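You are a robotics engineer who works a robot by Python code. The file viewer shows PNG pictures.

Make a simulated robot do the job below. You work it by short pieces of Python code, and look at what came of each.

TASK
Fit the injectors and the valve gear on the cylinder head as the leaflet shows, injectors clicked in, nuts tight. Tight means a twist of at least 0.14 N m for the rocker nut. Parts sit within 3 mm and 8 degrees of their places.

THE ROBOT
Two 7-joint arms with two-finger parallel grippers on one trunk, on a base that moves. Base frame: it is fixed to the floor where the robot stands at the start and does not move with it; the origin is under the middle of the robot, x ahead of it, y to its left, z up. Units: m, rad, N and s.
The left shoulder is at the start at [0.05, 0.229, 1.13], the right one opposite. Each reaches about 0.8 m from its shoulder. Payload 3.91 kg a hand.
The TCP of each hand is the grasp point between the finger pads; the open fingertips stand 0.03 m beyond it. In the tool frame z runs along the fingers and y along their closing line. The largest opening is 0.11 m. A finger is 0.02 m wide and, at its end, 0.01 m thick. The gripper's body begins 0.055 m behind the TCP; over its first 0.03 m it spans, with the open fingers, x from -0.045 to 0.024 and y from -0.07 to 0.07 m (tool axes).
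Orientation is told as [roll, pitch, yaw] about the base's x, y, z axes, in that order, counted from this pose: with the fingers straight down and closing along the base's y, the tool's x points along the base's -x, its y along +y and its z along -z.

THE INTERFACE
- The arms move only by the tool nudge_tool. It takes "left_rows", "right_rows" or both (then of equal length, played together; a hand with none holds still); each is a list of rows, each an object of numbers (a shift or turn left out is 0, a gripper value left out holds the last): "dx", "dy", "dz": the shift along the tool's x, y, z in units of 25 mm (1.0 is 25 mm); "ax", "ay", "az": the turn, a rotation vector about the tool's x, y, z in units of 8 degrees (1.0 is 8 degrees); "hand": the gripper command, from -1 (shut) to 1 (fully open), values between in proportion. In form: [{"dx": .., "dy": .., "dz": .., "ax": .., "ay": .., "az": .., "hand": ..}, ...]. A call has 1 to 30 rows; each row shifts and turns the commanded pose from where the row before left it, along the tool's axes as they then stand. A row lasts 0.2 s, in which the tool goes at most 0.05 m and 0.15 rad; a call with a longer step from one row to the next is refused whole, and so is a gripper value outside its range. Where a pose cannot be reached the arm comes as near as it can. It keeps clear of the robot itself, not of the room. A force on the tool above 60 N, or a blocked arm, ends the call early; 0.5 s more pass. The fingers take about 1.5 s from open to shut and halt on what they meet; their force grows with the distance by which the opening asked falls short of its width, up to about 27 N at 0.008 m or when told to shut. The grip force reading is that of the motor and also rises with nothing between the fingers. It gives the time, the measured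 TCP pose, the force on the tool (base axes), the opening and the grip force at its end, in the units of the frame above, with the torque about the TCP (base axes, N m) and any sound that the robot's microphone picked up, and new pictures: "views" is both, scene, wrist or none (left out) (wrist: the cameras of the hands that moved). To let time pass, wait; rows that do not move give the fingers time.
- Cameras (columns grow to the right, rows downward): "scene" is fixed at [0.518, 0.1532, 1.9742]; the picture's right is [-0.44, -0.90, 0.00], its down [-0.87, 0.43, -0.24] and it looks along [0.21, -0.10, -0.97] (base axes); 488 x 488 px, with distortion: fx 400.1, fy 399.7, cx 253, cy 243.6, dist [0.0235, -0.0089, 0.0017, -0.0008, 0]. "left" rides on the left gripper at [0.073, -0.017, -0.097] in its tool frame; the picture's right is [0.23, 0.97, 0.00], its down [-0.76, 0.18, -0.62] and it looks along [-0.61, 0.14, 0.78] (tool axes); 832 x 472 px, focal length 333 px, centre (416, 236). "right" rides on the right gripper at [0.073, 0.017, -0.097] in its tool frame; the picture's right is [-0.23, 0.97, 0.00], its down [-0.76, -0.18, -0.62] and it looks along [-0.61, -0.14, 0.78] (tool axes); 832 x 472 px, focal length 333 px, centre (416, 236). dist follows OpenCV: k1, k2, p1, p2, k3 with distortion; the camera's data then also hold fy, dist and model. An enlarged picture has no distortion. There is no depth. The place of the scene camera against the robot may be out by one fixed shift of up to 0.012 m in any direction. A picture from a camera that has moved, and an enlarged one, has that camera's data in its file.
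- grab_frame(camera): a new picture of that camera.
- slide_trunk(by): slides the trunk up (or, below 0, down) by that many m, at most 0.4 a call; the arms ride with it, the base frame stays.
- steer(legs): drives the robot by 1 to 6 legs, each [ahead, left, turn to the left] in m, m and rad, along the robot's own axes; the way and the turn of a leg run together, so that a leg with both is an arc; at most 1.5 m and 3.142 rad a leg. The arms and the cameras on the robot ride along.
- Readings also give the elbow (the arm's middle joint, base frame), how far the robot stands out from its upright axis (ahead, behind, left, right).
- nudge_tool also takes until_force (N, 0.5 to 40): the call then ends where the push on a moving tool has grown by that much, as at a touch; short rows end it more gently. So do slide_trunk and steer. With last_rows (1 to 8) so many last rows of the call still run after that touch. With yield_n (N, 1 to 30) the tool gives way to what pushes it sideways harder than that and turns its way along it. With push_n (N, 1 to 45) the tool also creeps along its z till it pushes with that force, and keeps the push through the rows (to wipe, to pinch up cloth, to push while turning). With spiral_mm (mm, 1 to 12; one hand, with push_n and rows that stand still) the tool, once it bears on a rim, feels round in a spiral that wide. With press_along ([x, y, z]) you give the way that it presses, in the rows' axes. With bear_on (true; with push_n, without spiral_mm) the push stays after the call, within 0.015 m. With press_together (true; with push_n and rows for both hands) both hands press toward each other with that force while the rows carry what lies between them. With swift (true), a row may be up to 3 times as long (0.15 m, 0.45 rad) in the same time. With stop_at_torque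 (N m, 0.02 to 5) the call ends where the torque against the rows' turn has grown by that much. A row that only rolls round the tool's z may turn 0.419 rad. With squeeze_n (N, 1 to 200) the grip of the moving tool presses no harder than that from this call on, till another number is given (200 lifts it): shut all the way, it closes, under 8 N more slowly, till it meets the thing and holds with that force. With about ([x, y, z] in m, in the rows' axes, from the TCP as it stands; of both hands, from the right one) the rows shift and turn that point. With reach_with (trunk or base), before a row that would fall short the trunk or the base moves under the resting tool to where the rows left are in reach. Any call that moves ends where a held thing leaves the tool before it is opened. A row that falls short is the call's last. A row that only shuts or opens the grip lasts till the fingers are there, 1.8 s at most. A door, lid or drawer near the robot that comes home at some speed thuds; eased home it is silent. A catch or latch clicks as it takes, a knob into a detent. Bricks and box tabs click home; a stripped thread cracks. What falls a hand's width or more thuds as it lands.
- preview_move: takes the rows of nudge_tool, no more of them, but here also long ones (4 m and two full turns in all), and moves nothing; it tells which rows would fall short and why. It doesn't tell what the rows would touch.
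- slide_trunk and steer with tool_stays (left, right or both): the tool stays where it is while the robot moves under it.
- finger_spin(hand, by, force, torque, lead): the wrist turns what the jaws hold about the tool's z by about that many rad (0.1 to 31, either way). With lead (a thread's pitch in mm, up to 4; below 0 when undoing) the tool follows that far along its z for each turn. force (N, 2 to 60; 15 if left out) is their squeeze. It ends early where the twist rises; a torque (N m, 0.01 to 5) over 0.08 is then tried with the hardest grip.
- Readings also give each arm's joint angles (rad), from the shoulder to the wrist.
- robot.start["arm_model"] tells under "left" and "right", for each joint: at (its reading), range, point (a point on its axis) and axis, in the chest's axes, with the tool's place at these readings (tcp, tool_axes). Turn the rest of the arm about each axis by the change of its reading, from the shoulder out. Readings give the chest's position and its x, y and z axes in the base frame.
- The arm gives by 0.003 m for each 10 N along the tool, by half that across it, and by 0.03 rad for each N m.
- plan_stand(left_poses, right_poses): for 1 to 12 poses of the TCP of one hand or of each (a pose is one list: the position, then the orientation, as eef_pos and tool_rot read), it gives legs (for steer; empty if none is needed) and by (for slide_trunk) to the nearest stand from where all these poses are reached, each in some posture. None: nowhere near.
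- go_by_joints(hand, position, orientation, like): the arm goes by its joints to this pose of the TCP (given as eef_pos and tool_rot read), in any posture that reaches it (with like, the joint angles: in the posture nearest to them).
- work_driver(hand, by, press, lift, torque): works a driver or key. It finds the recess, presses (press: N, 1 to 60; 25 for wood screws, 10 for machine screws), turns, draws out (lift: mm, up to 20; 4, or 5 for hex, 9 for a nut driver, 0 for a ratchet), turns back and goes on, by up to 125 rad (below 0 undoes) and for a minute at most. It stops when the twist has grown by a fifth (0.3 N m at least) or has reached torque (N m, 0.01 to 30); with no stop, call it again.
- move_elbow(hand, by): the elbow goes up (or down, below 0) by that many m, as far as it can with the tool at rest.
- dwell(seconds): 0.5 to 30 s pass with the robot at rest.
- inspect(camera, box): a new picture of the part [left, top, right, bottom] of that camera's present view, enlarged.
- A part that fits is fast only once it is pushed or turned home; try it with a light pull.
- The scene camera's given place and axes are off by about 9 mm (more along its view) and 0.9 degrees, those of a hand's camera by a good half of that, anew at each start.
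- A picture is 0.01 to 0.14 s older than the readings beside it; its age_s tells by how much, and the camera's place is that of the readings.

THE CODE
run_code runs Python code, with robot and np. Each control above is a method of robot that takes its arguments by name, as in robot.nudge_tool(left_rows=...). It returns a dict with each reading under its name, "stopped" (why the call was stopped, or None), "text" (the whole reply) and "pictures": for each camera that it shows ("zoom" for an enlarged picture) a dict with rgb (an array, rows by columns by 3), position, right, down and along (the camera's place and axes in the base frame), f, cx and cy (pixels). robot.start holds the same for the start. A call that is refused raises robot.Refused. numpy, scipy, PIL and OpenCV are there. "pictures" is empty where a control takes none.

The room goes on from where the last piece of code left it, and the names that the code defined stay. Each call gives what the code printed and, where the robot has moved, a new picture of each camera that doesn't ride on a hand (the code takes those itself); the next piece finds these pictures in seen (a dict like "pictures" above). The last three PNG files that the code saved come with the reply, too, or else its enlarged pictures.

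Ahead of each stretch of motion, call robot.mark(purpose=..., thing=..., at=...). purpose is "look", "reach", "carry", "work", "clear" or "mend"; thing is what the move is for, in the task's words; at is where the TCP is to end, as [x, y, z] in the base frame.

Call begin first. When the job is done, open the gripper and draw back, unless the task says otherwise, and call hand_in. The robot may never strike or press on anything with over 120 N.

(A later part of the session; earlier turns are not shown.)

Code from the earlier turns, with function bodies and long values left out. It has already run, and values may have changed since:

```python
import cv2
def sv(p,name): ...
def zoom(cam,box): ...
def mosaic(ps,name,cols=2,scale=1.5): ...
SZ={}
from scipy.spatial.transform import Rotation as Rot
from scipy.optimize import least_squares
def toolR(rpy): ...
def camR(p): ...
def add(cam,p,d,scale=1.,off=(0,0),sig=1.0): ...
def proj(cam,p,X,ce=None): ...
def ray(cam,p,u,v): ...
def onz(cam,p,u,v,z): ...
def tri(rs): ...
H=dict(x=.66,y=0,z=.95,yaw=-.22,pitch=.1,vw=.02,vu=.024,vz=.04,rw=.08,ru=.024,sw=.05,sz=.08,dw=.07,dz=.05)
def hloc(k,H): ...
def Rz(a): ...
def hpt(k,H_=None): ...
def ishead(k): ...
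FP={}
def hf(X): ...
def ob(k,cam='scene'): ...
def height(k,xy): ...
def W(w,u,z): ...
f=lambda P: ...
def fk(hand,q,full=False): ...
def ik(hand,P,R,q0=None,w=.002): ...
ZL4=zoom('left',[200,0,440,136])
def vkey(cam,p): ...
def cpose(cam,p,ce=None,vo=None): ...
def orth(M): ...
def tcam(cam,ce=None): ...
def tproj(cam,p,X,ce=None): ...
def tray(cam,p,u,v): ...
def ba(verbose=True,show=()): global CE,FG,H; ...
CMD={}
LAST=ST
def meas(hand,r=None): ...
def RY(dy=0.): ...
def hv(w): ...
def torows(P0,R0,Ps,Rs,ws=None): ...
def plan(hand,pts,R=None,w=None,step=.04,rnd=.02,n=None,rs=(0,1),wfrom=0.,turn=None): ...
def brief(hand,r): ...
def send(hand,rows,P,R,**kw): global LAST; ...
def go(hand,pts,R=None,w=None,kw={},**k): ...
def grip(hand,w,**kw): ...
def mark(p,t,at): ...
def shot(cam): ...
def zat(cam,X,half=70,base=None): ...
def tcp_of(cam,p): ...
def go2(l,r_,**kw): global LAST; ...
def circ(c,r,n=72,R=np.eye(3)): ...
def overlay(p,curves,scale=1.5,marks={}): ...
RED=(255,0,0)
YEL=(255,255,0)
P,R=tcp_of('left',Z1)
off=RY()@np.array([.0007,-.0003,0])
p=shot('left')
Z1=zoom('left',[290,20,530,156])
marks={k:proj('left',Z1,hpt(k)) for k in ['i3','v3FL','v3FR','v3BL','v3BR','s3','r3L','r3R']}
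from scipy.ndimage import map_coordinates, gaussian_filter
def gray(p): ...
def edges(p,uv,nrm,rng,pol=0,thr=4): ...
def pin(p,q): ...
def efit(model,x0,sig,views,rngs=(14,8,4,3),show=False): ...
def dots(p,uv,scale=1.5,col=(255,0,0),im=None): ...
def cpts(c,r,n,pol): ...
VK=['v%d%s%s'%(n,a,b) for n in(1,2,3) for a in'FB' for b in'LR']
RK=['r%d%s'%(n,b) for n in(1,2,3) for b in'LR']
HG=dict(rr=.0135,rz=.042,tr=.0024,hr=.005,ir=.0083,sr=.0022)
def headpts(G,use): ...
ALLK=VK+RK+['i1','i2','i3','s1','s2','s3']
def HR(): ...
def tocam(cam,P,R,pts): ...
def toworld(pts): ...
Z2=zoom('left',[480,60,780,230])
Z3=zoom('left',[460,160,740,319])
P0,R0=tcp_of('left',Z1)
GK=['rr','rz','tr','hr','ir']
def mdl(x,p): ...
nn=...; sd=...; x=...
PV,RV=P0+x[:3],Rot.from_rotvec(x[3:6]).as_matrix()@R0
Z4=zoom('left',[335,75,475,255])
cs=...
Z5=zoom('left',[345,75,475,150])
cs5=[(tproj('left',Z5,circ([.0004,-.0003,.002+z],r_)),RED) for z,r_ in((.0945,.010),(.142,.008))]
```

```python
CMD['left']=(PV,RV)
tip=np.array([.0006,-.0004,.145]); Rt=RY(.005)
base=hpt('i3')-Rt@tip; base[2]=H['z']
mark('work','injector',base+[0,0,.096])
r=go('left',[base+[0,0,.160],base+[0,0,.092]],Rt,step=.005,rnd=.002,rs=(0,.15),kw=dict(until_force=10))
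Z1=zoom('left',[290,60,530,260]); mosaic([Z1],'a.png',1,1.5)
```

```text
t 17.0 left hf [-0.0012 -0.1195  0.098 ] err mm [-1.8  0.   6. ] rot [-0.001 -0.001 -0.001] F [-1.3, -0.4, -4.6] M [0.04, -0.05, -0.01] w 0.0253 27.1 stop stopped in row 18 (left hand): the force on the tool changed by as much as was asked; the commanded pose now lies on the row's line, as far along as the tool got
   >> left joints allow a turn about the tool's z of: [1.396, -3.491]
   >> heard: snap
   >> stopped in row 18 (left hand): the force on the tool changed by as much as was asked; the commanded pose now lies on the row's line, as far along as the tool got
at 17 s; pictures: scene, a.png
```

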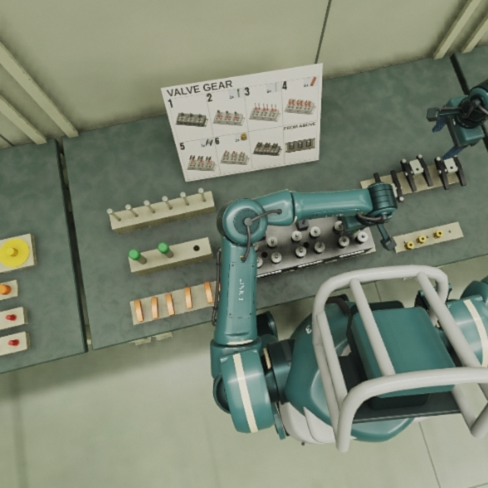

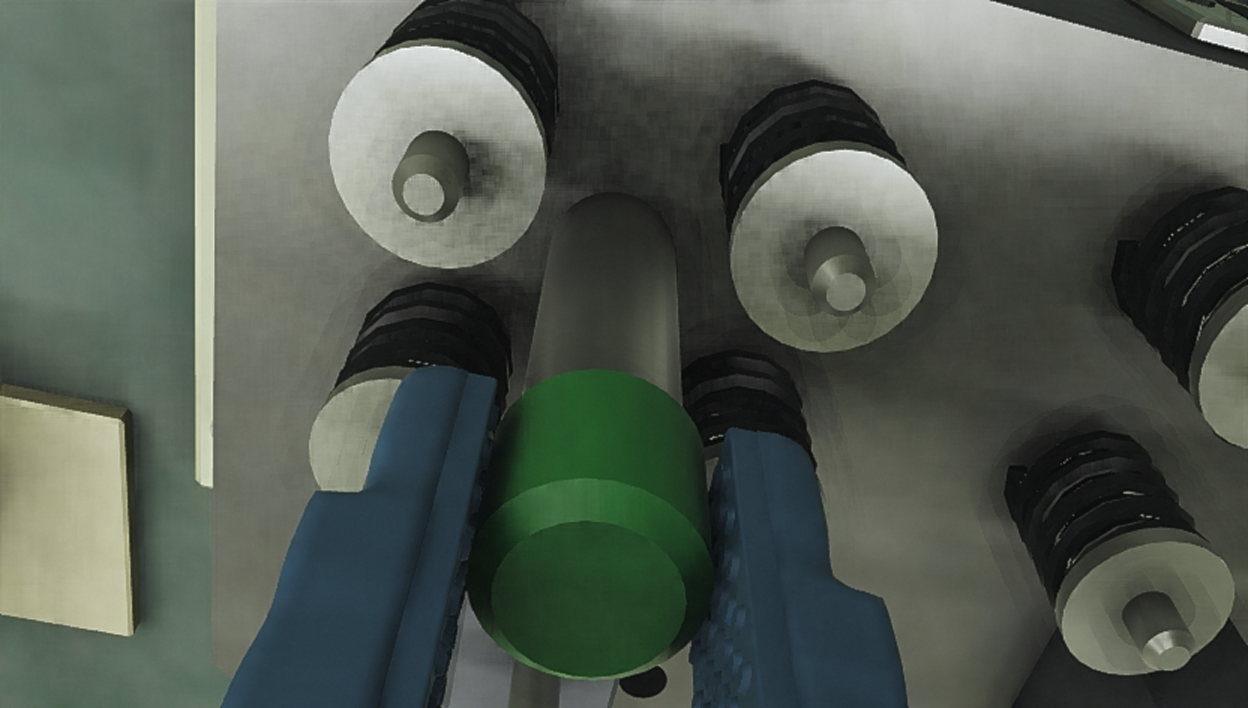

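```python
def tool_step(hand,dz,n=2,**kw):
    P,R=CMD[hand]; return send(hand,[dict(dz=dz/n/.025)]*n,P+R[:,2]*dz,R,**kw)
r=tool_step('left',.005,3,until_force=16)
r=tool_step('left',-.006,3)
```

```text
t 17.9 left hf [-0.0012 -0.1195  0.098 ] err mm [0. 0. 5.] rot [-0.001 -0.001 -0.001] F [-0.4, 2.1, 8.2] M [0.17, 0.0, -0.03] w 0.0253 26.9 stop None
   >> left joints allow a turn about the tool's z of: [1.571, -3.491]
t 18.7 left hf [-0.0012 -0.1195  0.098 ] err mm [ 0.  0. -1.] rot [-0.001 -0.001 -0.001] F [0.1, -1.0, -5.5] M [-0.05, -0.07, -0.01] w 0.0253 27.1 stop None
   >> left joints allow a turn about the tool's z of: [1.396, -3.491]
at 19 s; pictures: scene
```

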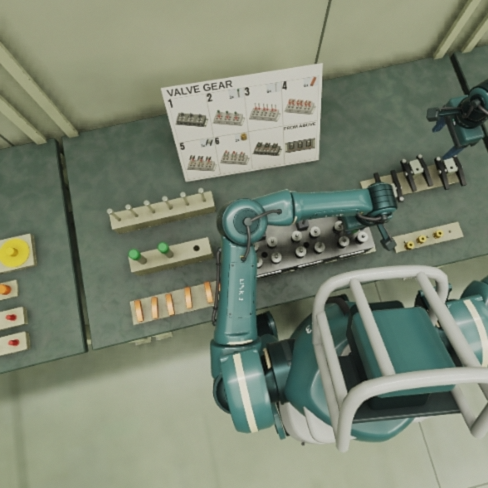

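```python
def cover(cam,p,pts,wd=260,maxn=4):
    """enlarged views that cover the world points seen in picture p"""
    uv=proj(cam,p,np.array(pts)); c,R=cpose(cam,p); ok=((np.array(pts)-c)@R[:,2]>.03)&(uv[:,0]>10)&(uv[:,0]<822)&(uv[:,1]>5)
    lim=(286+(uv[:,0]-70)*.135) if cam=='left' else (362-(uv[:,0]-95)*.148)
    ok&=uv[:,1]<lim; uv=uv[ok]; out=[]; hh=wd*472/832
    while len(uv) and len(out)<maxn:
        best=None
        for x0 in np.arange(0,832-wd+1,20):
            for y0 in np.arange(0,472-hh+1,15):
                m=(uv[:,0]>x0+15)&(uv[:,0]<x0+wd-15)&(uv[:,1]>y0+min(y0,15))&(uv[:,1]<y0+hh-15)
                if best is None or m.sum()>best[0].sum(): best=(m,x0,y0)
        if not best[0].any(): break
        out.append(zoom(cam,[int(best[1]),int(best[2]),int(best[1]+wd),int(best[2]+hh)])); uv=uv[~best[0]]
    return out
LOCS=[]
def locate(cam,use=None,save=None):
    use=use or ALLK; p=shot(cam); vs=cover(cam,p,[hpt(k) for k in use],wd=280)
    P0,R0=tcp_of(cam,p); Pm,Rm=meas(cam); P0=(P0+Pm)/2; R0=orth(R0+Rm); pts=toworld(headpts(HG,use))
    def mdl(x,p): return tocam(cam,P0+x[:3],Rot.from_rotvec(x[3:6]).as_matrix()@R0,pts)
    x,sd,nn,data=efit(mdl,np.zeros(6),[.001]*3+[.002]*3,vs,rngs=(16,10,6,4,3))
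    P,R=P0+x[:3],Rot.from_rotvec(x[3:6]).as_matrix()@R0
    print('locate',cam,'hf',hf(P),'vs reading mm',np.round(x[:3]*1000,1),np.round(x[3:],4),'sd',np.round(sd[:3]*1000,2),nn,'tilt',np.round(Rot.from_matrix(R@CMD[cam][1].T).as_rotvec(),4))
    LOCS.append((cam,P0,R0,P,R))
    if save: mosaic([dict(rgb=dots(v,pin(v,mdl(x,v)[0]),1.)) for v in vs],save,2,1)
    return P,R
PV,RV=locate('left',save='b.png')
Z4=zoom('left',[335,95,475,255])
cs=[(tproj('left',Z4,circ([.0004,-.0003,.002+z],r_)),RED) for z,r_ in((0,.010),(.003,.013),(.0945,.010))]
cs+=[(tproj('left',Z4,(circ(hpt('i3'),.010)-PV)@RV),YEL)]
mosaic([overlay(Z4,cs)],'a.png',1,1)
```

```text
locate left hf [ 0.0001 -0.1198  0.0977] vs reading mm [ 1.1  0.6 -0.2] [-0.0001 -0.0017  0.0014] sd [0.05 0.04 0.08] (391, 432) tilt [-0.0012 -0.0016 -0.0001]
at 19 s; pictures: b.png, a.png
```

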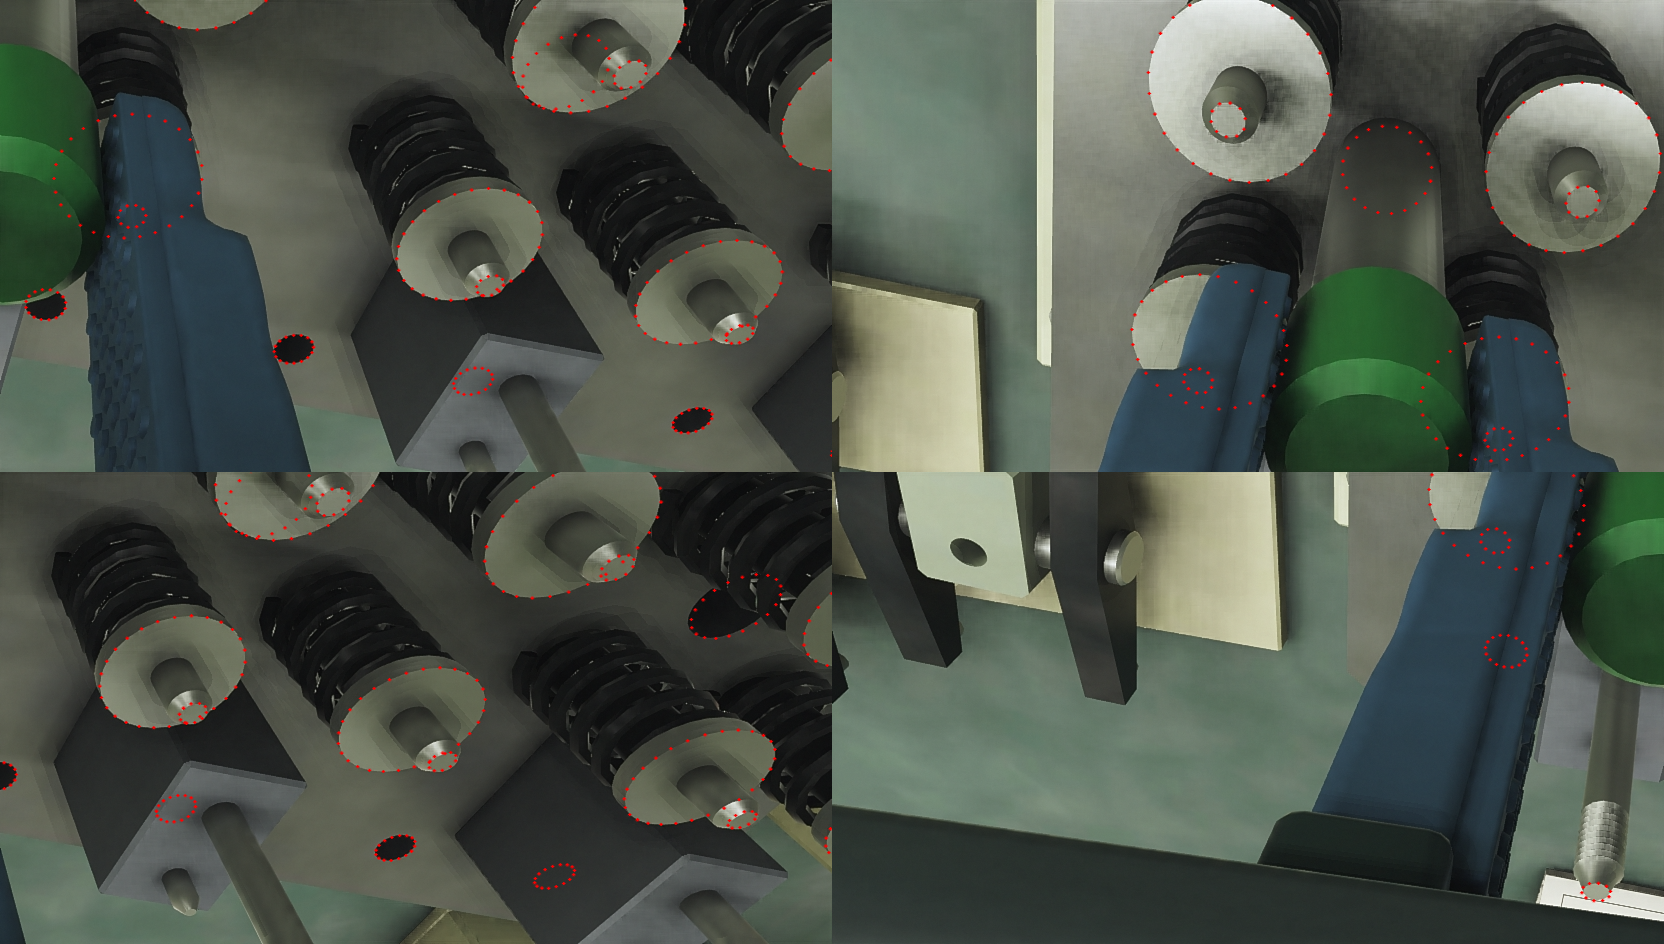

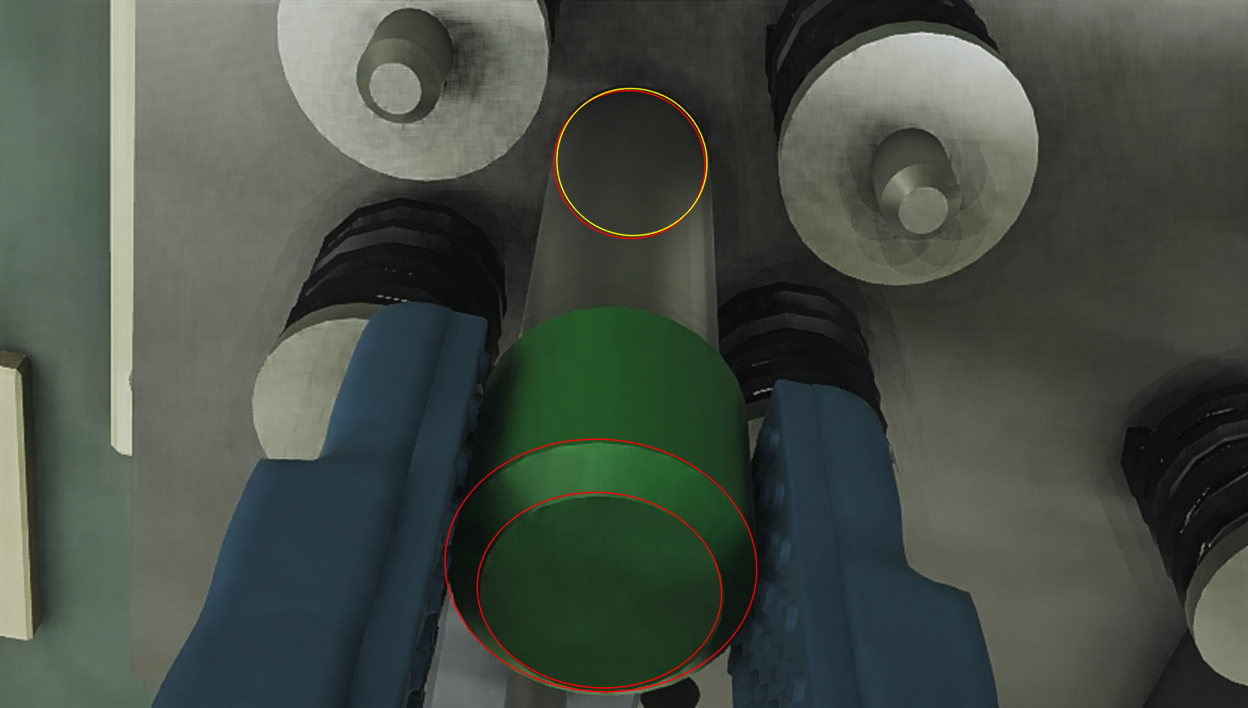

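```python
def est(hand):
    P0,R0=tcp_of(hand,shot(hand)); Pm,Rm=meas(hand); return (P0+Pm)/2,orth(R0+Rm)
def release(hand,w,thing,up):
    P,R=CMD[hand]; mark('clear',thing,P+[0,0,up]); return grip(hand,w)
def fetch_inj(k):
    T=FP[k].copy(); T[2]=H['z']+.094; c=hf(CMD['left'][0])
    mark('reach','injector',T)
    go('left',[W(c[0],c[1],.16),T+[0,0,.066],T+[0,0,.04]],RY(),rnd=.025)
    P,R=est('left'); CMD['left']=(P,CMD['left'][1]); print('est',hf(P))
    rows,P,R=plan('left',[np.r_[T[:2],T[2]+.028],T],RY(),step=.02,rnd=.005)
    send('left',rows+[dict(hand=-1)],P,R)
CMD['left']=(PV+[0,0,.0016],RY(.002))
release('left',.048,'injector',.06)
fetch_inj('Jt2')
Z4=zoom('left',[335,95,475,255])
cs=[(tproj('left',Z4,circ([0,0,.002+z],r_)),RED) for z,r_ in((0,.010),(.003,.013),(.0945,.010))]
mosaic([overlay(Z4,cs)],'a.png',1,1)
```

```text
t 19.5 left hf [-0.0012 -0.1203  0.0987] err mm [-1.3 -0.5 -0.6] rot [-0.001 -0.001  0.002] F [0.6, 1.1, 0.3] M [0.01, 0.01, 0.0] w 0.0481 0.1 stop None
   >> left joints allow a turn about the tool's z of: [1.396, -3.491]
t 23.3 left hf [0.063  0.3771 0.1348] err mm [0.  1.7 0.8] rot [-0.001 -0.001  0.004] F [-0.6, -0.2, -0.6] M [-0.01, 0.03, 0.01] w 0.0481 0.2 stop None
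   >> left joints allow a turn about the tool's z of: [0.524, -5.411]
est [0.0634 0.3768 0.1344]
t 25.3 left hf [0.063  0.3743 0.0937] err mm [ 0.  -1.  -0.3] rot [-0.    -0.001  0.004] F [-0.5, 0.6, 1.0] M [0.02, -0.01, -0.01] w 0.0255 27.0 stop None
   >> left joints allow a turn about the tool's z of: [0.524, -5.411]
at 25 s; pictures: scene, a.png
```

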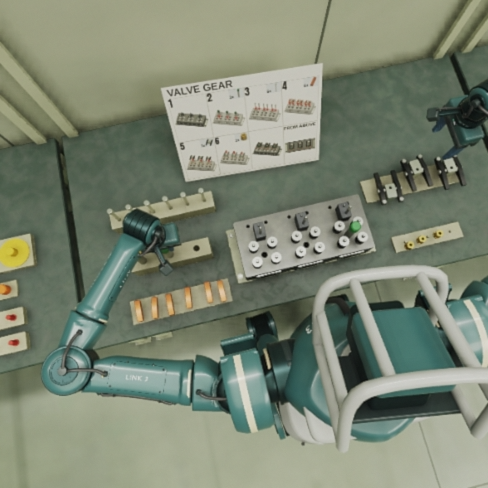

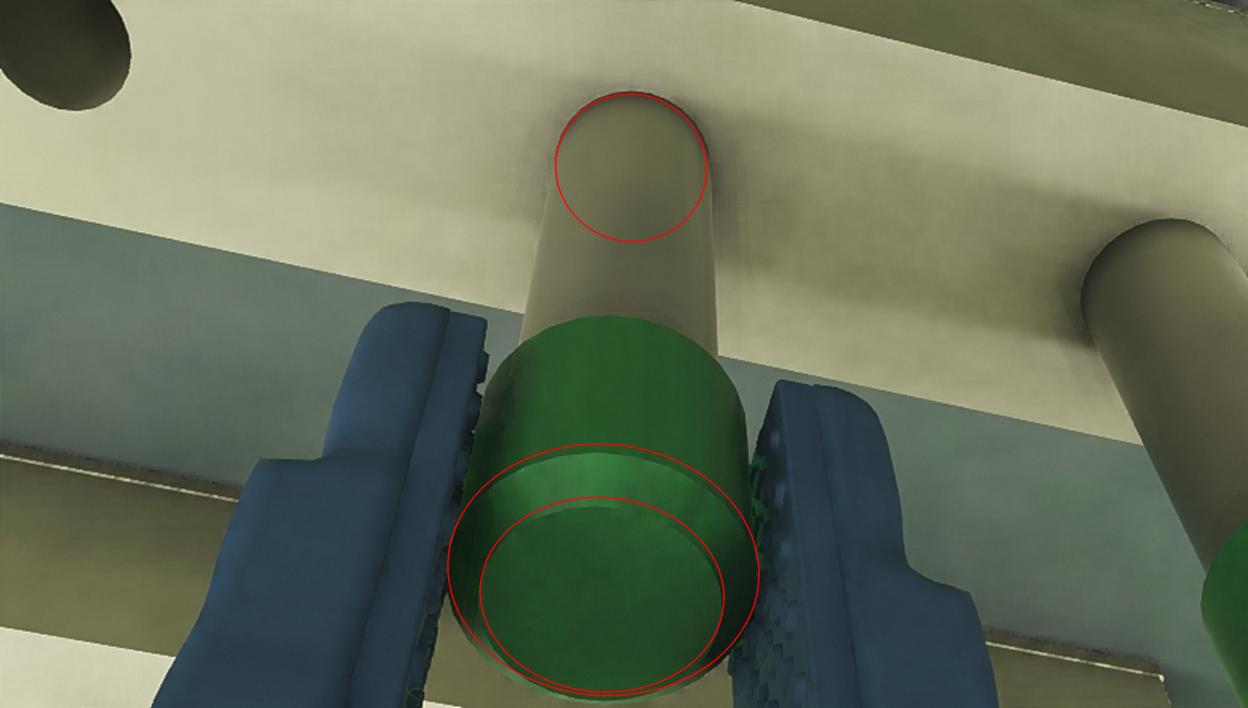

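```python
def arc(c,r,a0,a1,n,pol=0):
    t=np.linspace(a0,a1,n); d=np.c_[np.cos(t),np.sin(t),0*t]; c=np.asarray(c)
    return c+r*d,c+(r+2e-4)*d,np.full(n,pol),c+r*d+2e-4*np.c_[-d[:,1],d[:,0],0*t]
def line(a,b,out,n,pol=0):
    a=np.asarray(a,float);b=np.asarray(b,float); X=a+np.linspace(0,1,n)[:,None]*(b-a); t=(b-a)/np.linalg.norm(b-a)
    return X,X+2e-4*np.asarray(out),np.full(n,pol),X+2e-4*t
def sil(cam,a,b,r,n):
    c=tcam(cam)[0]; a=np.asarray(a,float);b=np.asarray(b,float); d=(c-a)[:2]; D=np.linalg.norm(d); a0=np.arctan2(d[1],d[0]); da=np.arccos(r/D)
    return [line(a+r*o,b+r*o,o,n) for o in(np.array([np.cos(a0+s*da),np.sin(a0+s*da),0]) for s in(1,-1))]
def cat(L): return [np.concatenate([l[i] for l in L]) for i in range(4)]
def held_inj(name='a.png'):
    v=zoom('left',[335,75,475,255]); v2=zoom('left',[345,75,475,150])
    def mdl(x,p):
        def A(z): return np.array([x[0]+x[3]*z,x[1]+x[4]*z,x[2]+z])
        L=[arc(A(.1435),.0085,-1.5,1.1,25),arc(A(0),.010,-3,3,30),arc(A(.003),.013,-1,1,15)]+sil('left',A(.04),A(.09),.010,12)+sil('left',A(.115),A(.14),.0085,10)
        return tocam('left',np.zeros(3),np.eye(3),cat(L))
    x,sd,nn,_=efit(mdl,[0,0,.002,0,0],[.001,.0005,.001,.01,.01],[v,v2],rngs=(12,8,5,3))
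    mosaic([dict(rgb=dots(p,pin(p,mdl(x,p)[0]),1.)) for p in(v,v2)],name,2,1)
    tip=np.array([x[0]+x[3]*.145,x[1]+x[4]*.145,x[2]+.145]); print('held',x,nn,'tip',tip); return x,tip
def carry_inj(n):
    c=hf(CMD['left'][0]); u=hloc('i%d'%n,H)[1]
    mark('carry','injector',W(0,u,.097))
    go('left',[W(c[0],c[1],.2),W(0,.21,.222),W(0,u,.222),W(0,u,.168)],RY(),rnd=.025)
    P,R=locate('left'); x,tip=held_inj(); print('hole in tool',R.T@(hpt('i%d'%n)-P)); return P,R,x,tip
PV,RV,x,tip=carry_inj(2)
```

```text
t 28.9 left hf [-0.0009 -0.0021  0.1663] err mm [-0.9 -2.1 -1.7] rot [-0.001  0.001  0.006] F [0.1, 0.7, -3.5] M [-0.01, 0.01, 0.02] w 0.0255 27.0 stop None
   >> left joints allow a turn about the tool's z of: [1.571, -4.887]
locate left hf [-0.0012 -0.0016  0.1665] vs reading mm [-0.3  0.5  0.1] [-0.0009 -0.0002 -0.0001] sd [0.1  0.08 0.05] (714, 736) tilt [-0.0009  0.0003  0.005 ]
held [-0.0005 -0.0001  0.0013 -0.0011  0.0037] (107, 111) tip [-0.0006  0.0005  0.1463]
hole in tool [-0.0012  0.0017  0.1665]
at 29 s; pictures: scene, a.png
```

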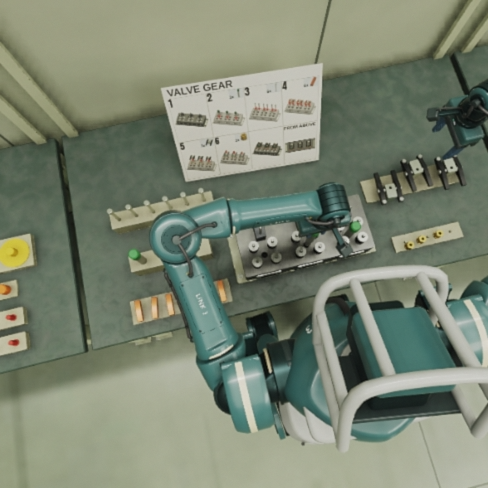

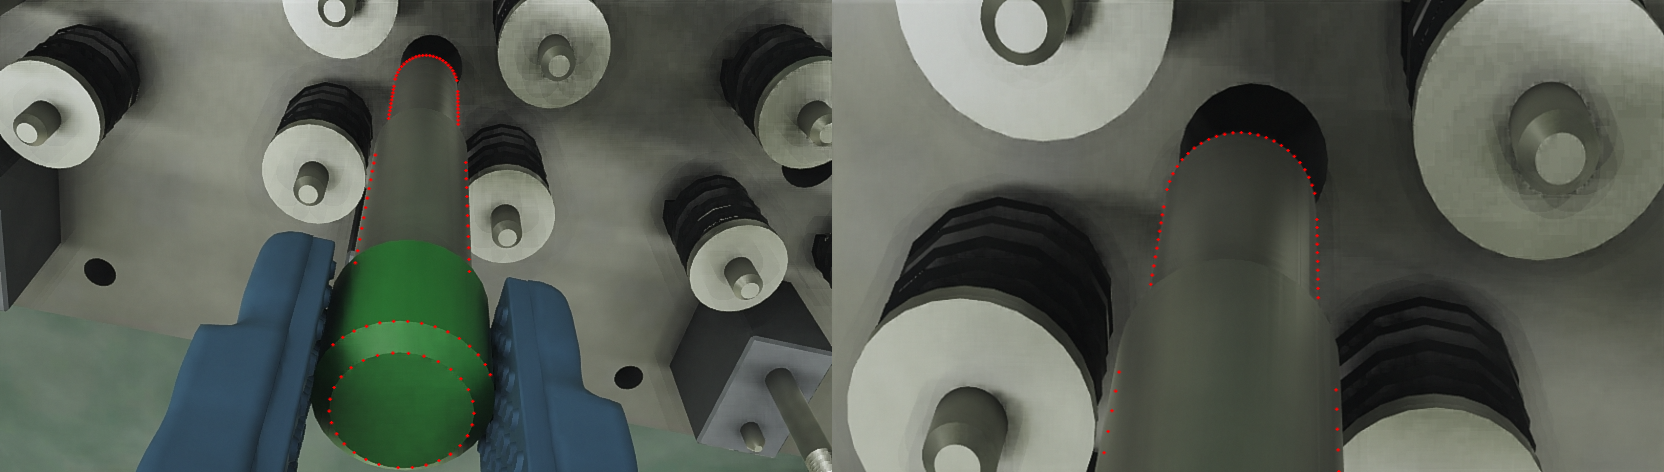

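```python
def insert_inj(n,PV,RV,x,tip):
    CMD['left']=(PV,RV); Rt=RY(); yaw=Rot.from_matrix(RV@Rt.T).as_rotvec()[2]; Rt=RY(yaw)
    base=hpt('i%d'%n)-Rt@tip; base[2]=H['z']; seat=.0955+x[2]
    mark('work','injector',base+[0,0,seat])
    r=go('left',[base+[0,0,.160],base+[0,0,seat-.005]],Rt,step=.005,rnd=.002,rs=(0,.15),kw=dict(until_force=20))
    return r,base+[0,0,seat]
r,seatP=insert_inj(2,PV,RV,x,tip)
```

```text
t 32.8 left hf [-0.0016 -0.0006  0.0974] err mm [-1.  -0.1  5.6] rot [ 0.001  0.004 -0.003] F [-2.9, 3.3, 8.0] M [0.11, 0.07, 0.02] w 0.0255 27.5 stop None
   >> left joints allow a turn about the tool's z of: [1.571, -5.236]
   >> heard: snap
at 33 s; pictures: scene
```

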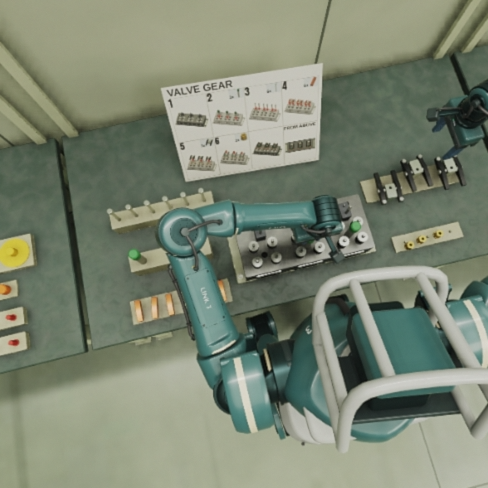

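```python
r=tool_step('left',-.0075,3)
PV,RV=locate('left'); print('top',hf(PV)[2]-x[2])
```

```text
t 33.6 left hf [-0.0015 -0.0005  0.0974] err mm [-0.9 -0.1 -1.9] rot [ 0.001  0.004 -0.003] F [-2.5, 0.0, -10.6] M [-0.05, -0.02, 0.06] w 0.0255 27.0 stop None
   >> left joints allow a turn about the tool's z of: [1.571, -5.236]
locate left hf [-0.0004  0.      0.0972] vs reading mm [0.6 1.  0. ] [ 0.0003 -0.0017  0.0012] sd [0.04 0.05 0.04] (320, 355) tilt [ 0.0008  0.0017 -0.0002]
top 0.09589903939852679
at 34 s; pictures: scene, 111_zoom.png, 112_zoom.png, 113_zoom.png
```

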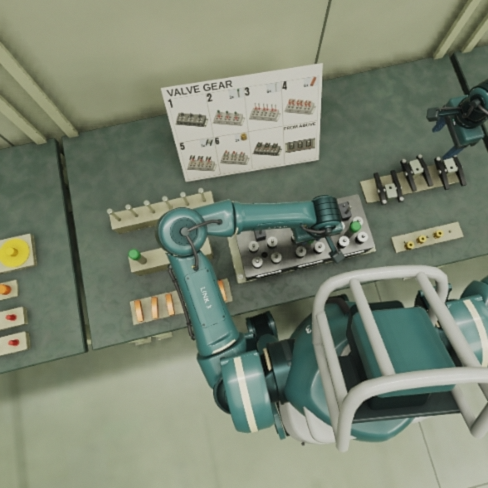

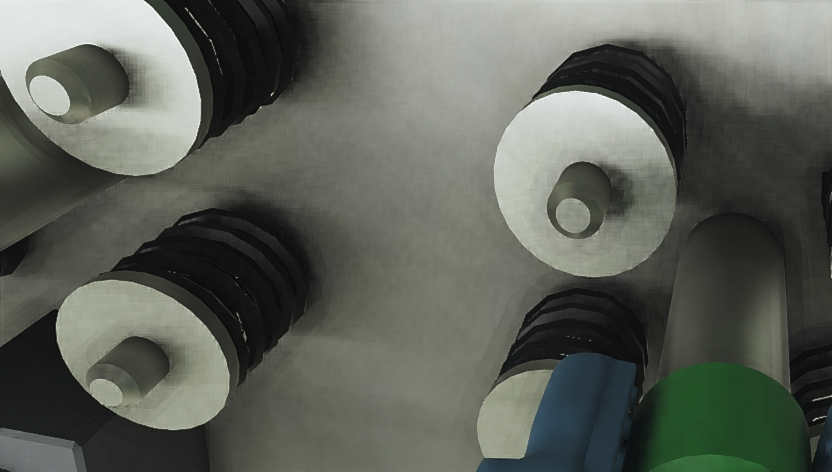

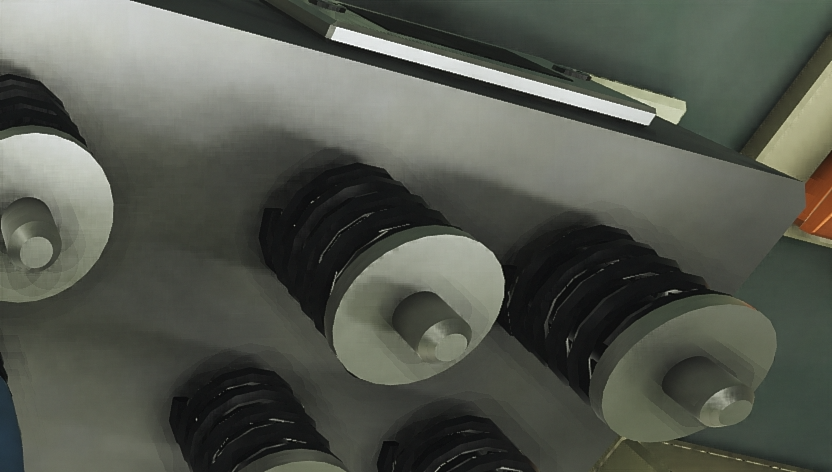

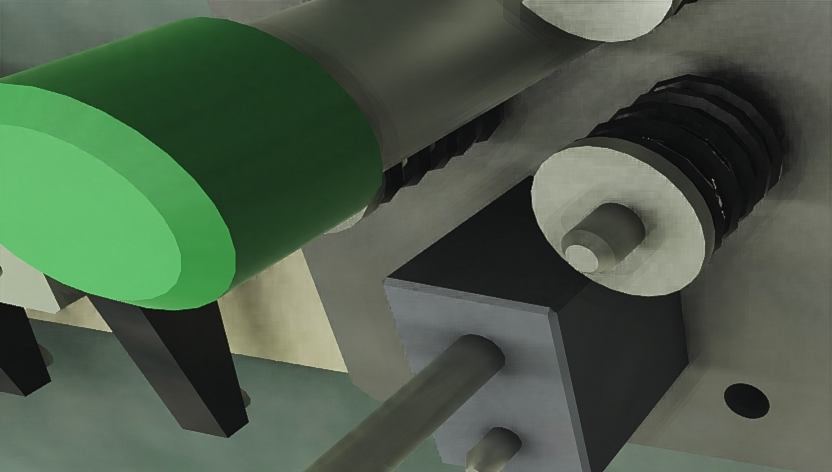

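```python
release('left',.048,'injector',.06)
CMD['left']=(est('left')[0],CMD['left'][1])
fetch_inj('Jt1')
assert abs(LAST['left_width']-.0254)<.002
PV,RV,x,tip=carry_inj(1)
```

```text
t 34.8 left hf [-0.0015 -0.0006  0.0976] err mm [-0.9 -0.2 -1.7] rot [ 0.001  0.004 -0.003] F [-0.7, 0.8, -0.7] M [-0.01, 0.0, 0.03] w 0.0484 0.1 stop None
   >> left joints allow a turn about the tool's z of: [1.571, -5.236]
t 38.4 left hf [0.0655 0.4506 0.1376] err mm [2.7 0.2 3.6] rot [ 0.002  0.002 -0.006] F [-0.1, -0.4, -0.2] M [-0.02, -0.03, 0.03] w 0.0484 0.1 stop None
   >> left joints allow a turn about the tool's z of: [0.175, -5.585]
est [0.0657 0.4506 0.1374]
t 40.3 left hf [0.0622 0.4506 0.095 ] err mm [-0.6  0.2  1. ] rot [ 0.002  0.002 -0.006] F [-0.2, -1.4, 0.3] M [-0.03, -0.01, -0.07] w 0.0255 27.1 stop None
   >> left joints allow a turn about the tool's z of: [0.175, -5.585]
t 43.8 left hf [-0.0022  0.1228  0.1685] err mm [-2.2  3.   0.5] rot [ 0.002  0.002 -0.006] F [0.2, 0.5, -2.5] M [0.01, -0.03, -0.02] w 0.0253 26.6 stop None
   >> left joints allow a turn about the tool's z of: [1.396, -5.236]
locate left hf [-0.0019  0.1218  0.1674] vs reading mm [-0.3 -0.4 -0.5] [ 0.0001 -0.0014  0.0002] sd [0.09 0.06 0.09] (644, 677) tilt [ 0.0022 -0.0012 -0.0039]
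held [ 0.      0.0001  0.0025 -0.0016 -0.009 ] (102, 109) tip [-0.0002 -0.0012  0.1475]
hole in tool [-0.0018 -0.0023  0.1674]
at 44 s; pictures: scene, a.png
```

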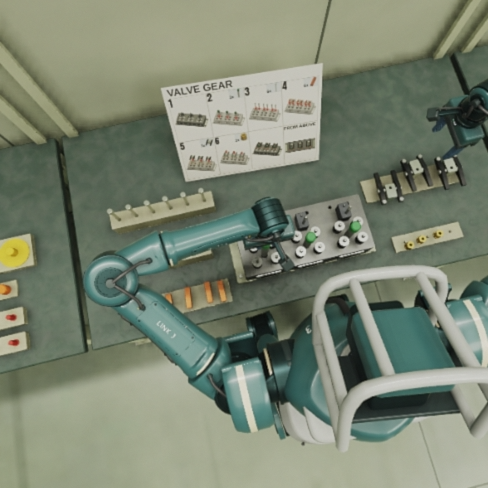

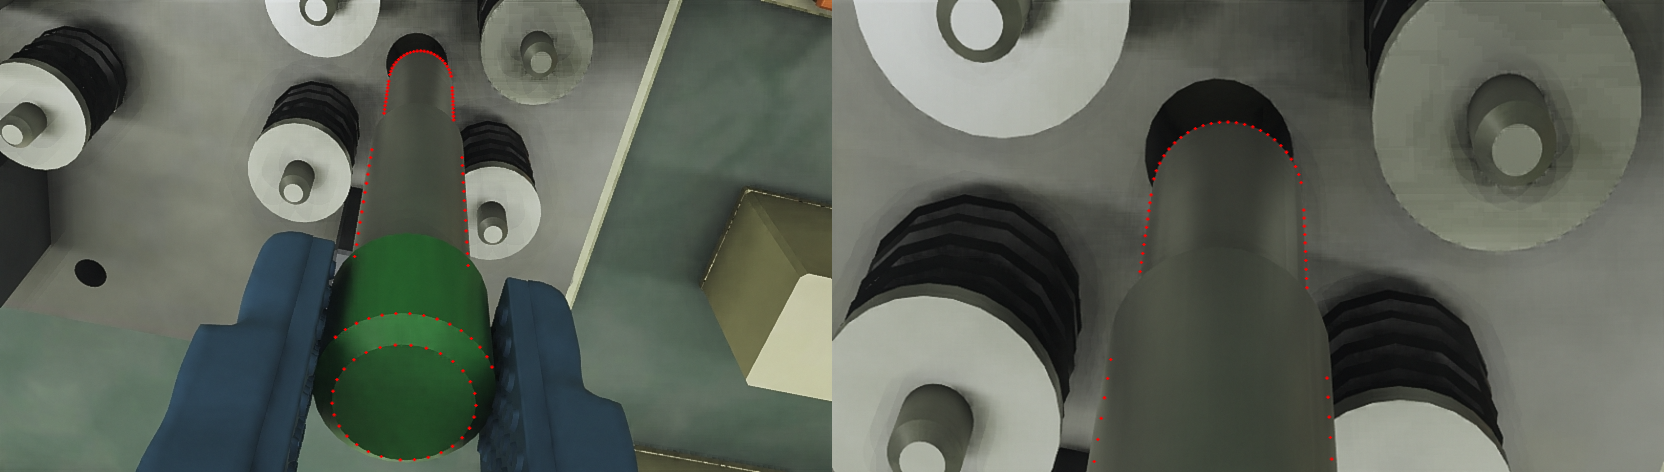

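```python
def upright(R,ax):
    """turn R least so that the tool-frame axis ax points straight down"""
    a=R@(np.asarray(ax)/np.linalg.norm(ax)); return Rot.from_rotvec(np.cross(a,[0,0,-1])).as_matrix()@R
def insert_inj(n,PV,RV,x,tip):
    CMD['left']=(PV,RV); Rt=upright(RV,[x[3],x[4],1])
    base=hpt('i%d'%n)-Rt@tip; base[2]=H['z']; seat=.0955+x[2]
    mark('work','injector',base+[0,0,seat])
    return go('left',[base+[0,0,.161],base+[0,0,seat-.005]],Rt,step=.005,rnd=.002,rs=(0,.15),kw=dict(until_force=20))
r=insert_inj(1,PV,RV,x,tip)
if 'snap' in r['text'] and not r['stopped']:
    r=tool_step('left',-.007,3)
PV,RV=locate('left'); print('top',hf(PV)[2]-x[2])
mosaic([zoom('left',[290,60,530,260])],'a.png',1,1)
```

```text
t 47.5 left hf [-0.0003  0.1187  0.0971] err mm [-0.4 -1.   4.1] rot [-0.002 -0.    -0.   ] F [-0.6, 1.8, 8.9] M [0.1, 0.12, 0.01] w 0.0253 26.7 stop None
   >> left joints allow a turn about the tool's z of: [1.396, -5.061]
   >> heard: snap
t 48.3 left hf [-0.0002  0.1189  0.0971] err mm [-0.3 -0.8 -2.9] rot [-0.003  0.004 -0.001] F [-2.1, -0.7, -7.7] M [-0.05, -0.09, 0.02] w 0.0253 26.9 stop None
   >> left joints allow a turn about the tool's z of: [1.396, -5.061]
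locate left hf [0.     0.1199 0.0986] vs reading mm [-0.3  0.5  0.7] [-0.0004 -0.0018 -0.0003] sd [0.06 0.05 0.1 ] (258, 287) tilt [-0.0032  0.0004 -0.0009]
top 0.09600246078451896
at 48 s; pictures: scene, a.png
```

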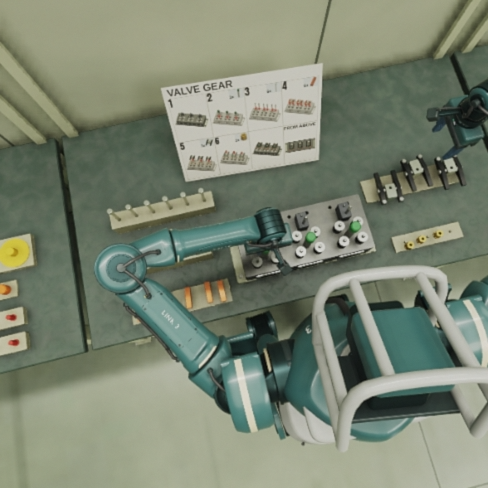

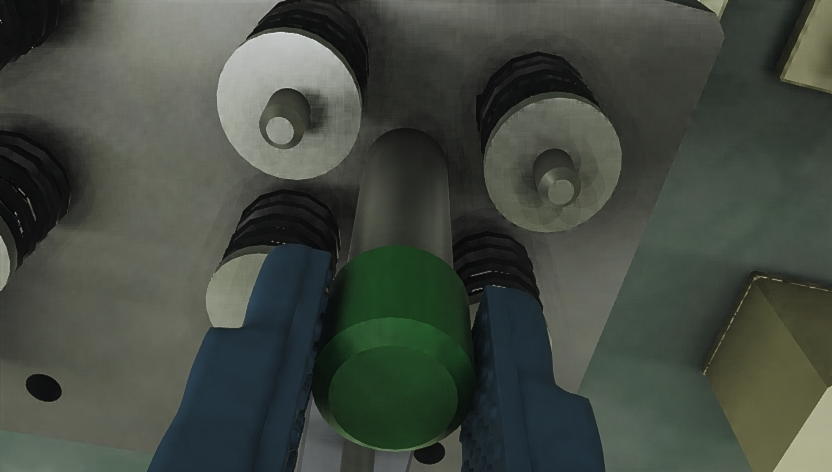

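```python
for a,b in(((374,228),(710,847)),((489,201),(598,820)),((531,372),(613,608)),((414,402),(742,640))):
    print('pedestal',hf(tri([ray('scene',SZ['h1'],a[0]/2,a[1]/2),ray('left',ZL4,b[0]/1.25,(b[1]-590)/1.25)]))-[0,.12,0])
release('left',.046,'injector',.05)
CMD['left']=(PV+[0,0,.001],CMD['left'][1])
RODS={n:W(.2029,.55-.05*n,.0592) for n in range(1,7)}
T=RODS[6]+Rz(H['yaw'])@[.003,0,.015]
mark('reach','push rod',T)
r=go('left',[W(0,.12,.15),W(.17,.225,.15),T+[0,0,.035]],RY(),w=.03,wfrom=.35,rnd=.025)
p=shot('left'); sv(p,'a.png')
Z1=zoom('left',[320,100,560,236]); mosaic([Z1],'b.png',1,1.5); print(proj('left',Z1,np.array([RODS[6],RODS[5]]))*1.5)
```

```text
pedestal [0.0815 0.0127 0.0431]
pedestal [ 0.083  -0.0143  0.0375]
pedestal [ 0.0405 -0.0134  0.0435]
pedestal [0.0401 0.0138 0.0424]
t 49.5 left hf [-0.0002  0.1188  0.0973] err mm [-0.3 -0.9 -2.7] rot [-0.004  0.002 -0.001] F [-0.3, -0.2, 0.7] M [0.0, 0.01, 0.0] w 0.0466 0.0 stop None
   >> left joints allow a turn about the tool's z of: [1.396, -5.061]
t 51.9 left hf [0.2068 0.25   0.1087] err mm [ 0.9  0.  -0.5] rot [ 0.006  0.002 -0.007] F [-0.8, -0.7, 0.0] M [0.01, -0.01, 0.03] w 0.0305 0.0 stop None
   >> left joints allow a turn about the tool's z of: [0.524, -5.585]
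[[455.3396 318.6825]
 [976.7229 424.421 ]]
at 52 s; pictures: scene, a.png, b.png
```

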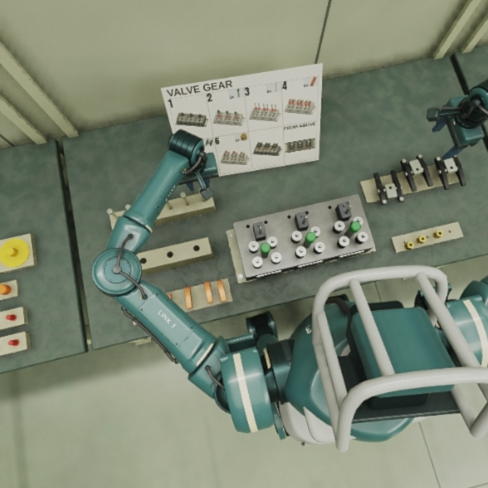

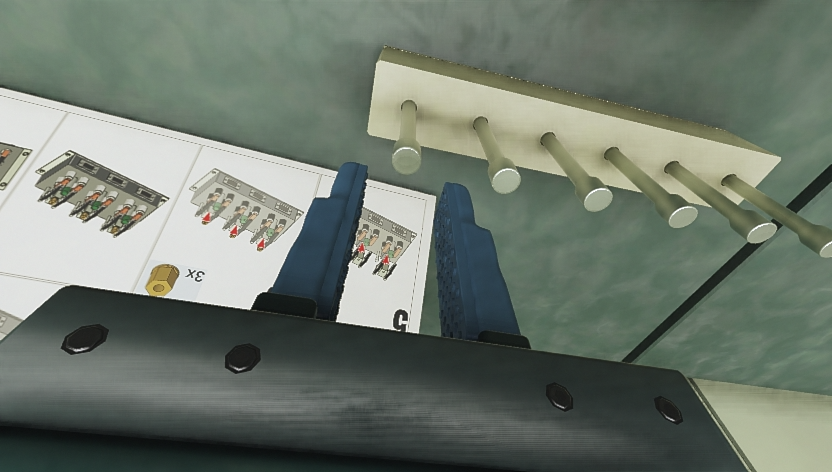

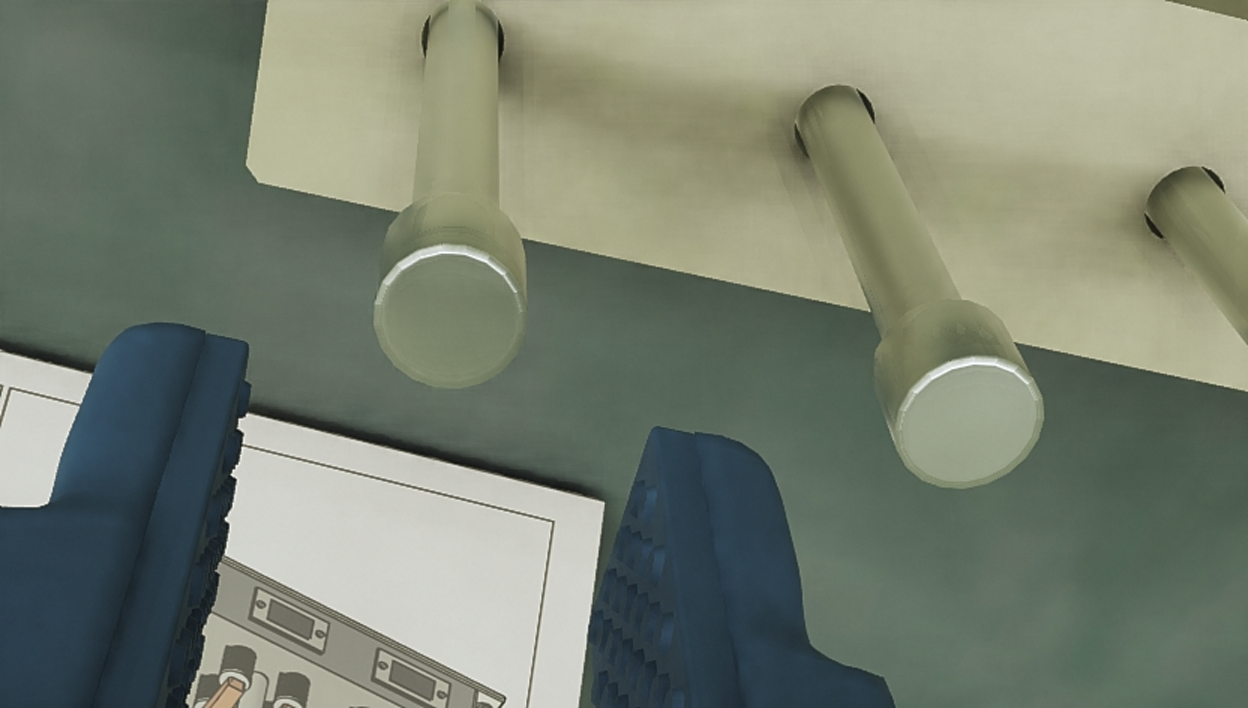

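```python
def take_rod(n,dy=0.):
    Rt=RY(dy); T=RODS[n]-Rt@[.003,0,0]+[0,0,.015]
    P,R=est('left'); CMD['left']=(P,R)
    rows,P,R=plan('left',[T+[0,0,.022],T],Rt,step=.018,rnd=.005,rs=(0,.5))
    send('left',rows+[dict(hand=-1)],P,R)
    P,R=est('left'); print('rod top in tool',R.T@(RODS[n]-P),'axis',R.T@[0,0,-1]); return R.T@(RODS[n]-P),R.T@[0,0,-1]
top,ax=take_rod(6)
ZG=zoom('left',[335,85,475,205]); mosaic([ZG],'b.png',1,1.5)
assert .010<LAST['left_width']<.016
c=hf(CMD['left'][0]); h=hloc('r3R',H)
mark('carry','push rod',W(h[0]+.003,h[1],.075))
r=go('left',[W(c[0],c[1],.168),W(.12,-.06,.17),W(h[0]+.003,h[1],.165)],RY(),rnd=.03)
PV,RV=locate('left'); print('hole in tool',RV.T@(hpt('r3R')-PV))
Z1=zoom('left',[335,65,475,215]); mosaic([Z1],'a.png',1,1.5)
```

```text
t 53.8 left hf [0.2052 0.2488 0.0755] err mm [-0.7 -1.2  1.3] rot [-0.005 -0.003  0.003] F [0.5, 0.2, 0.1] M [-0.01, 0.0, 0.0] w 0.0131 27.4 stop None
   >> left joints allow a turn about the tool's z of: [0.524, -5.585]
rod top in tool [0.0024 0.0013 0.0162] axis [0.004  0.0043 1.    ]
t 57.2 left hf [ 0.0943 -0.1453  0.167 ] err mm [1.3 0.6 2. ] rot [-0.003 -0.001  0.003] F [-0.1, 1.0, -0.4] M [0.0, 0.01, 0.0] w 0.0131 27.2 stop None
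   >> left joints allow a turn about the tool's z of: [1.047, -2.618]
locate left hf [ 0.0945 -0.1457  0.167 ] vs reading mm [-0.2  0.2 -0.1] [ 0.002  -0.0023  0.001 ] sd [0.11 0.11 0.18] (251, 287) tilt [-0.0024 -0.0043  0.0036]
hole in tool [0.0053 0.0001 0.167 ]
at 57 s; pictures: scene, b.png, a.png
```

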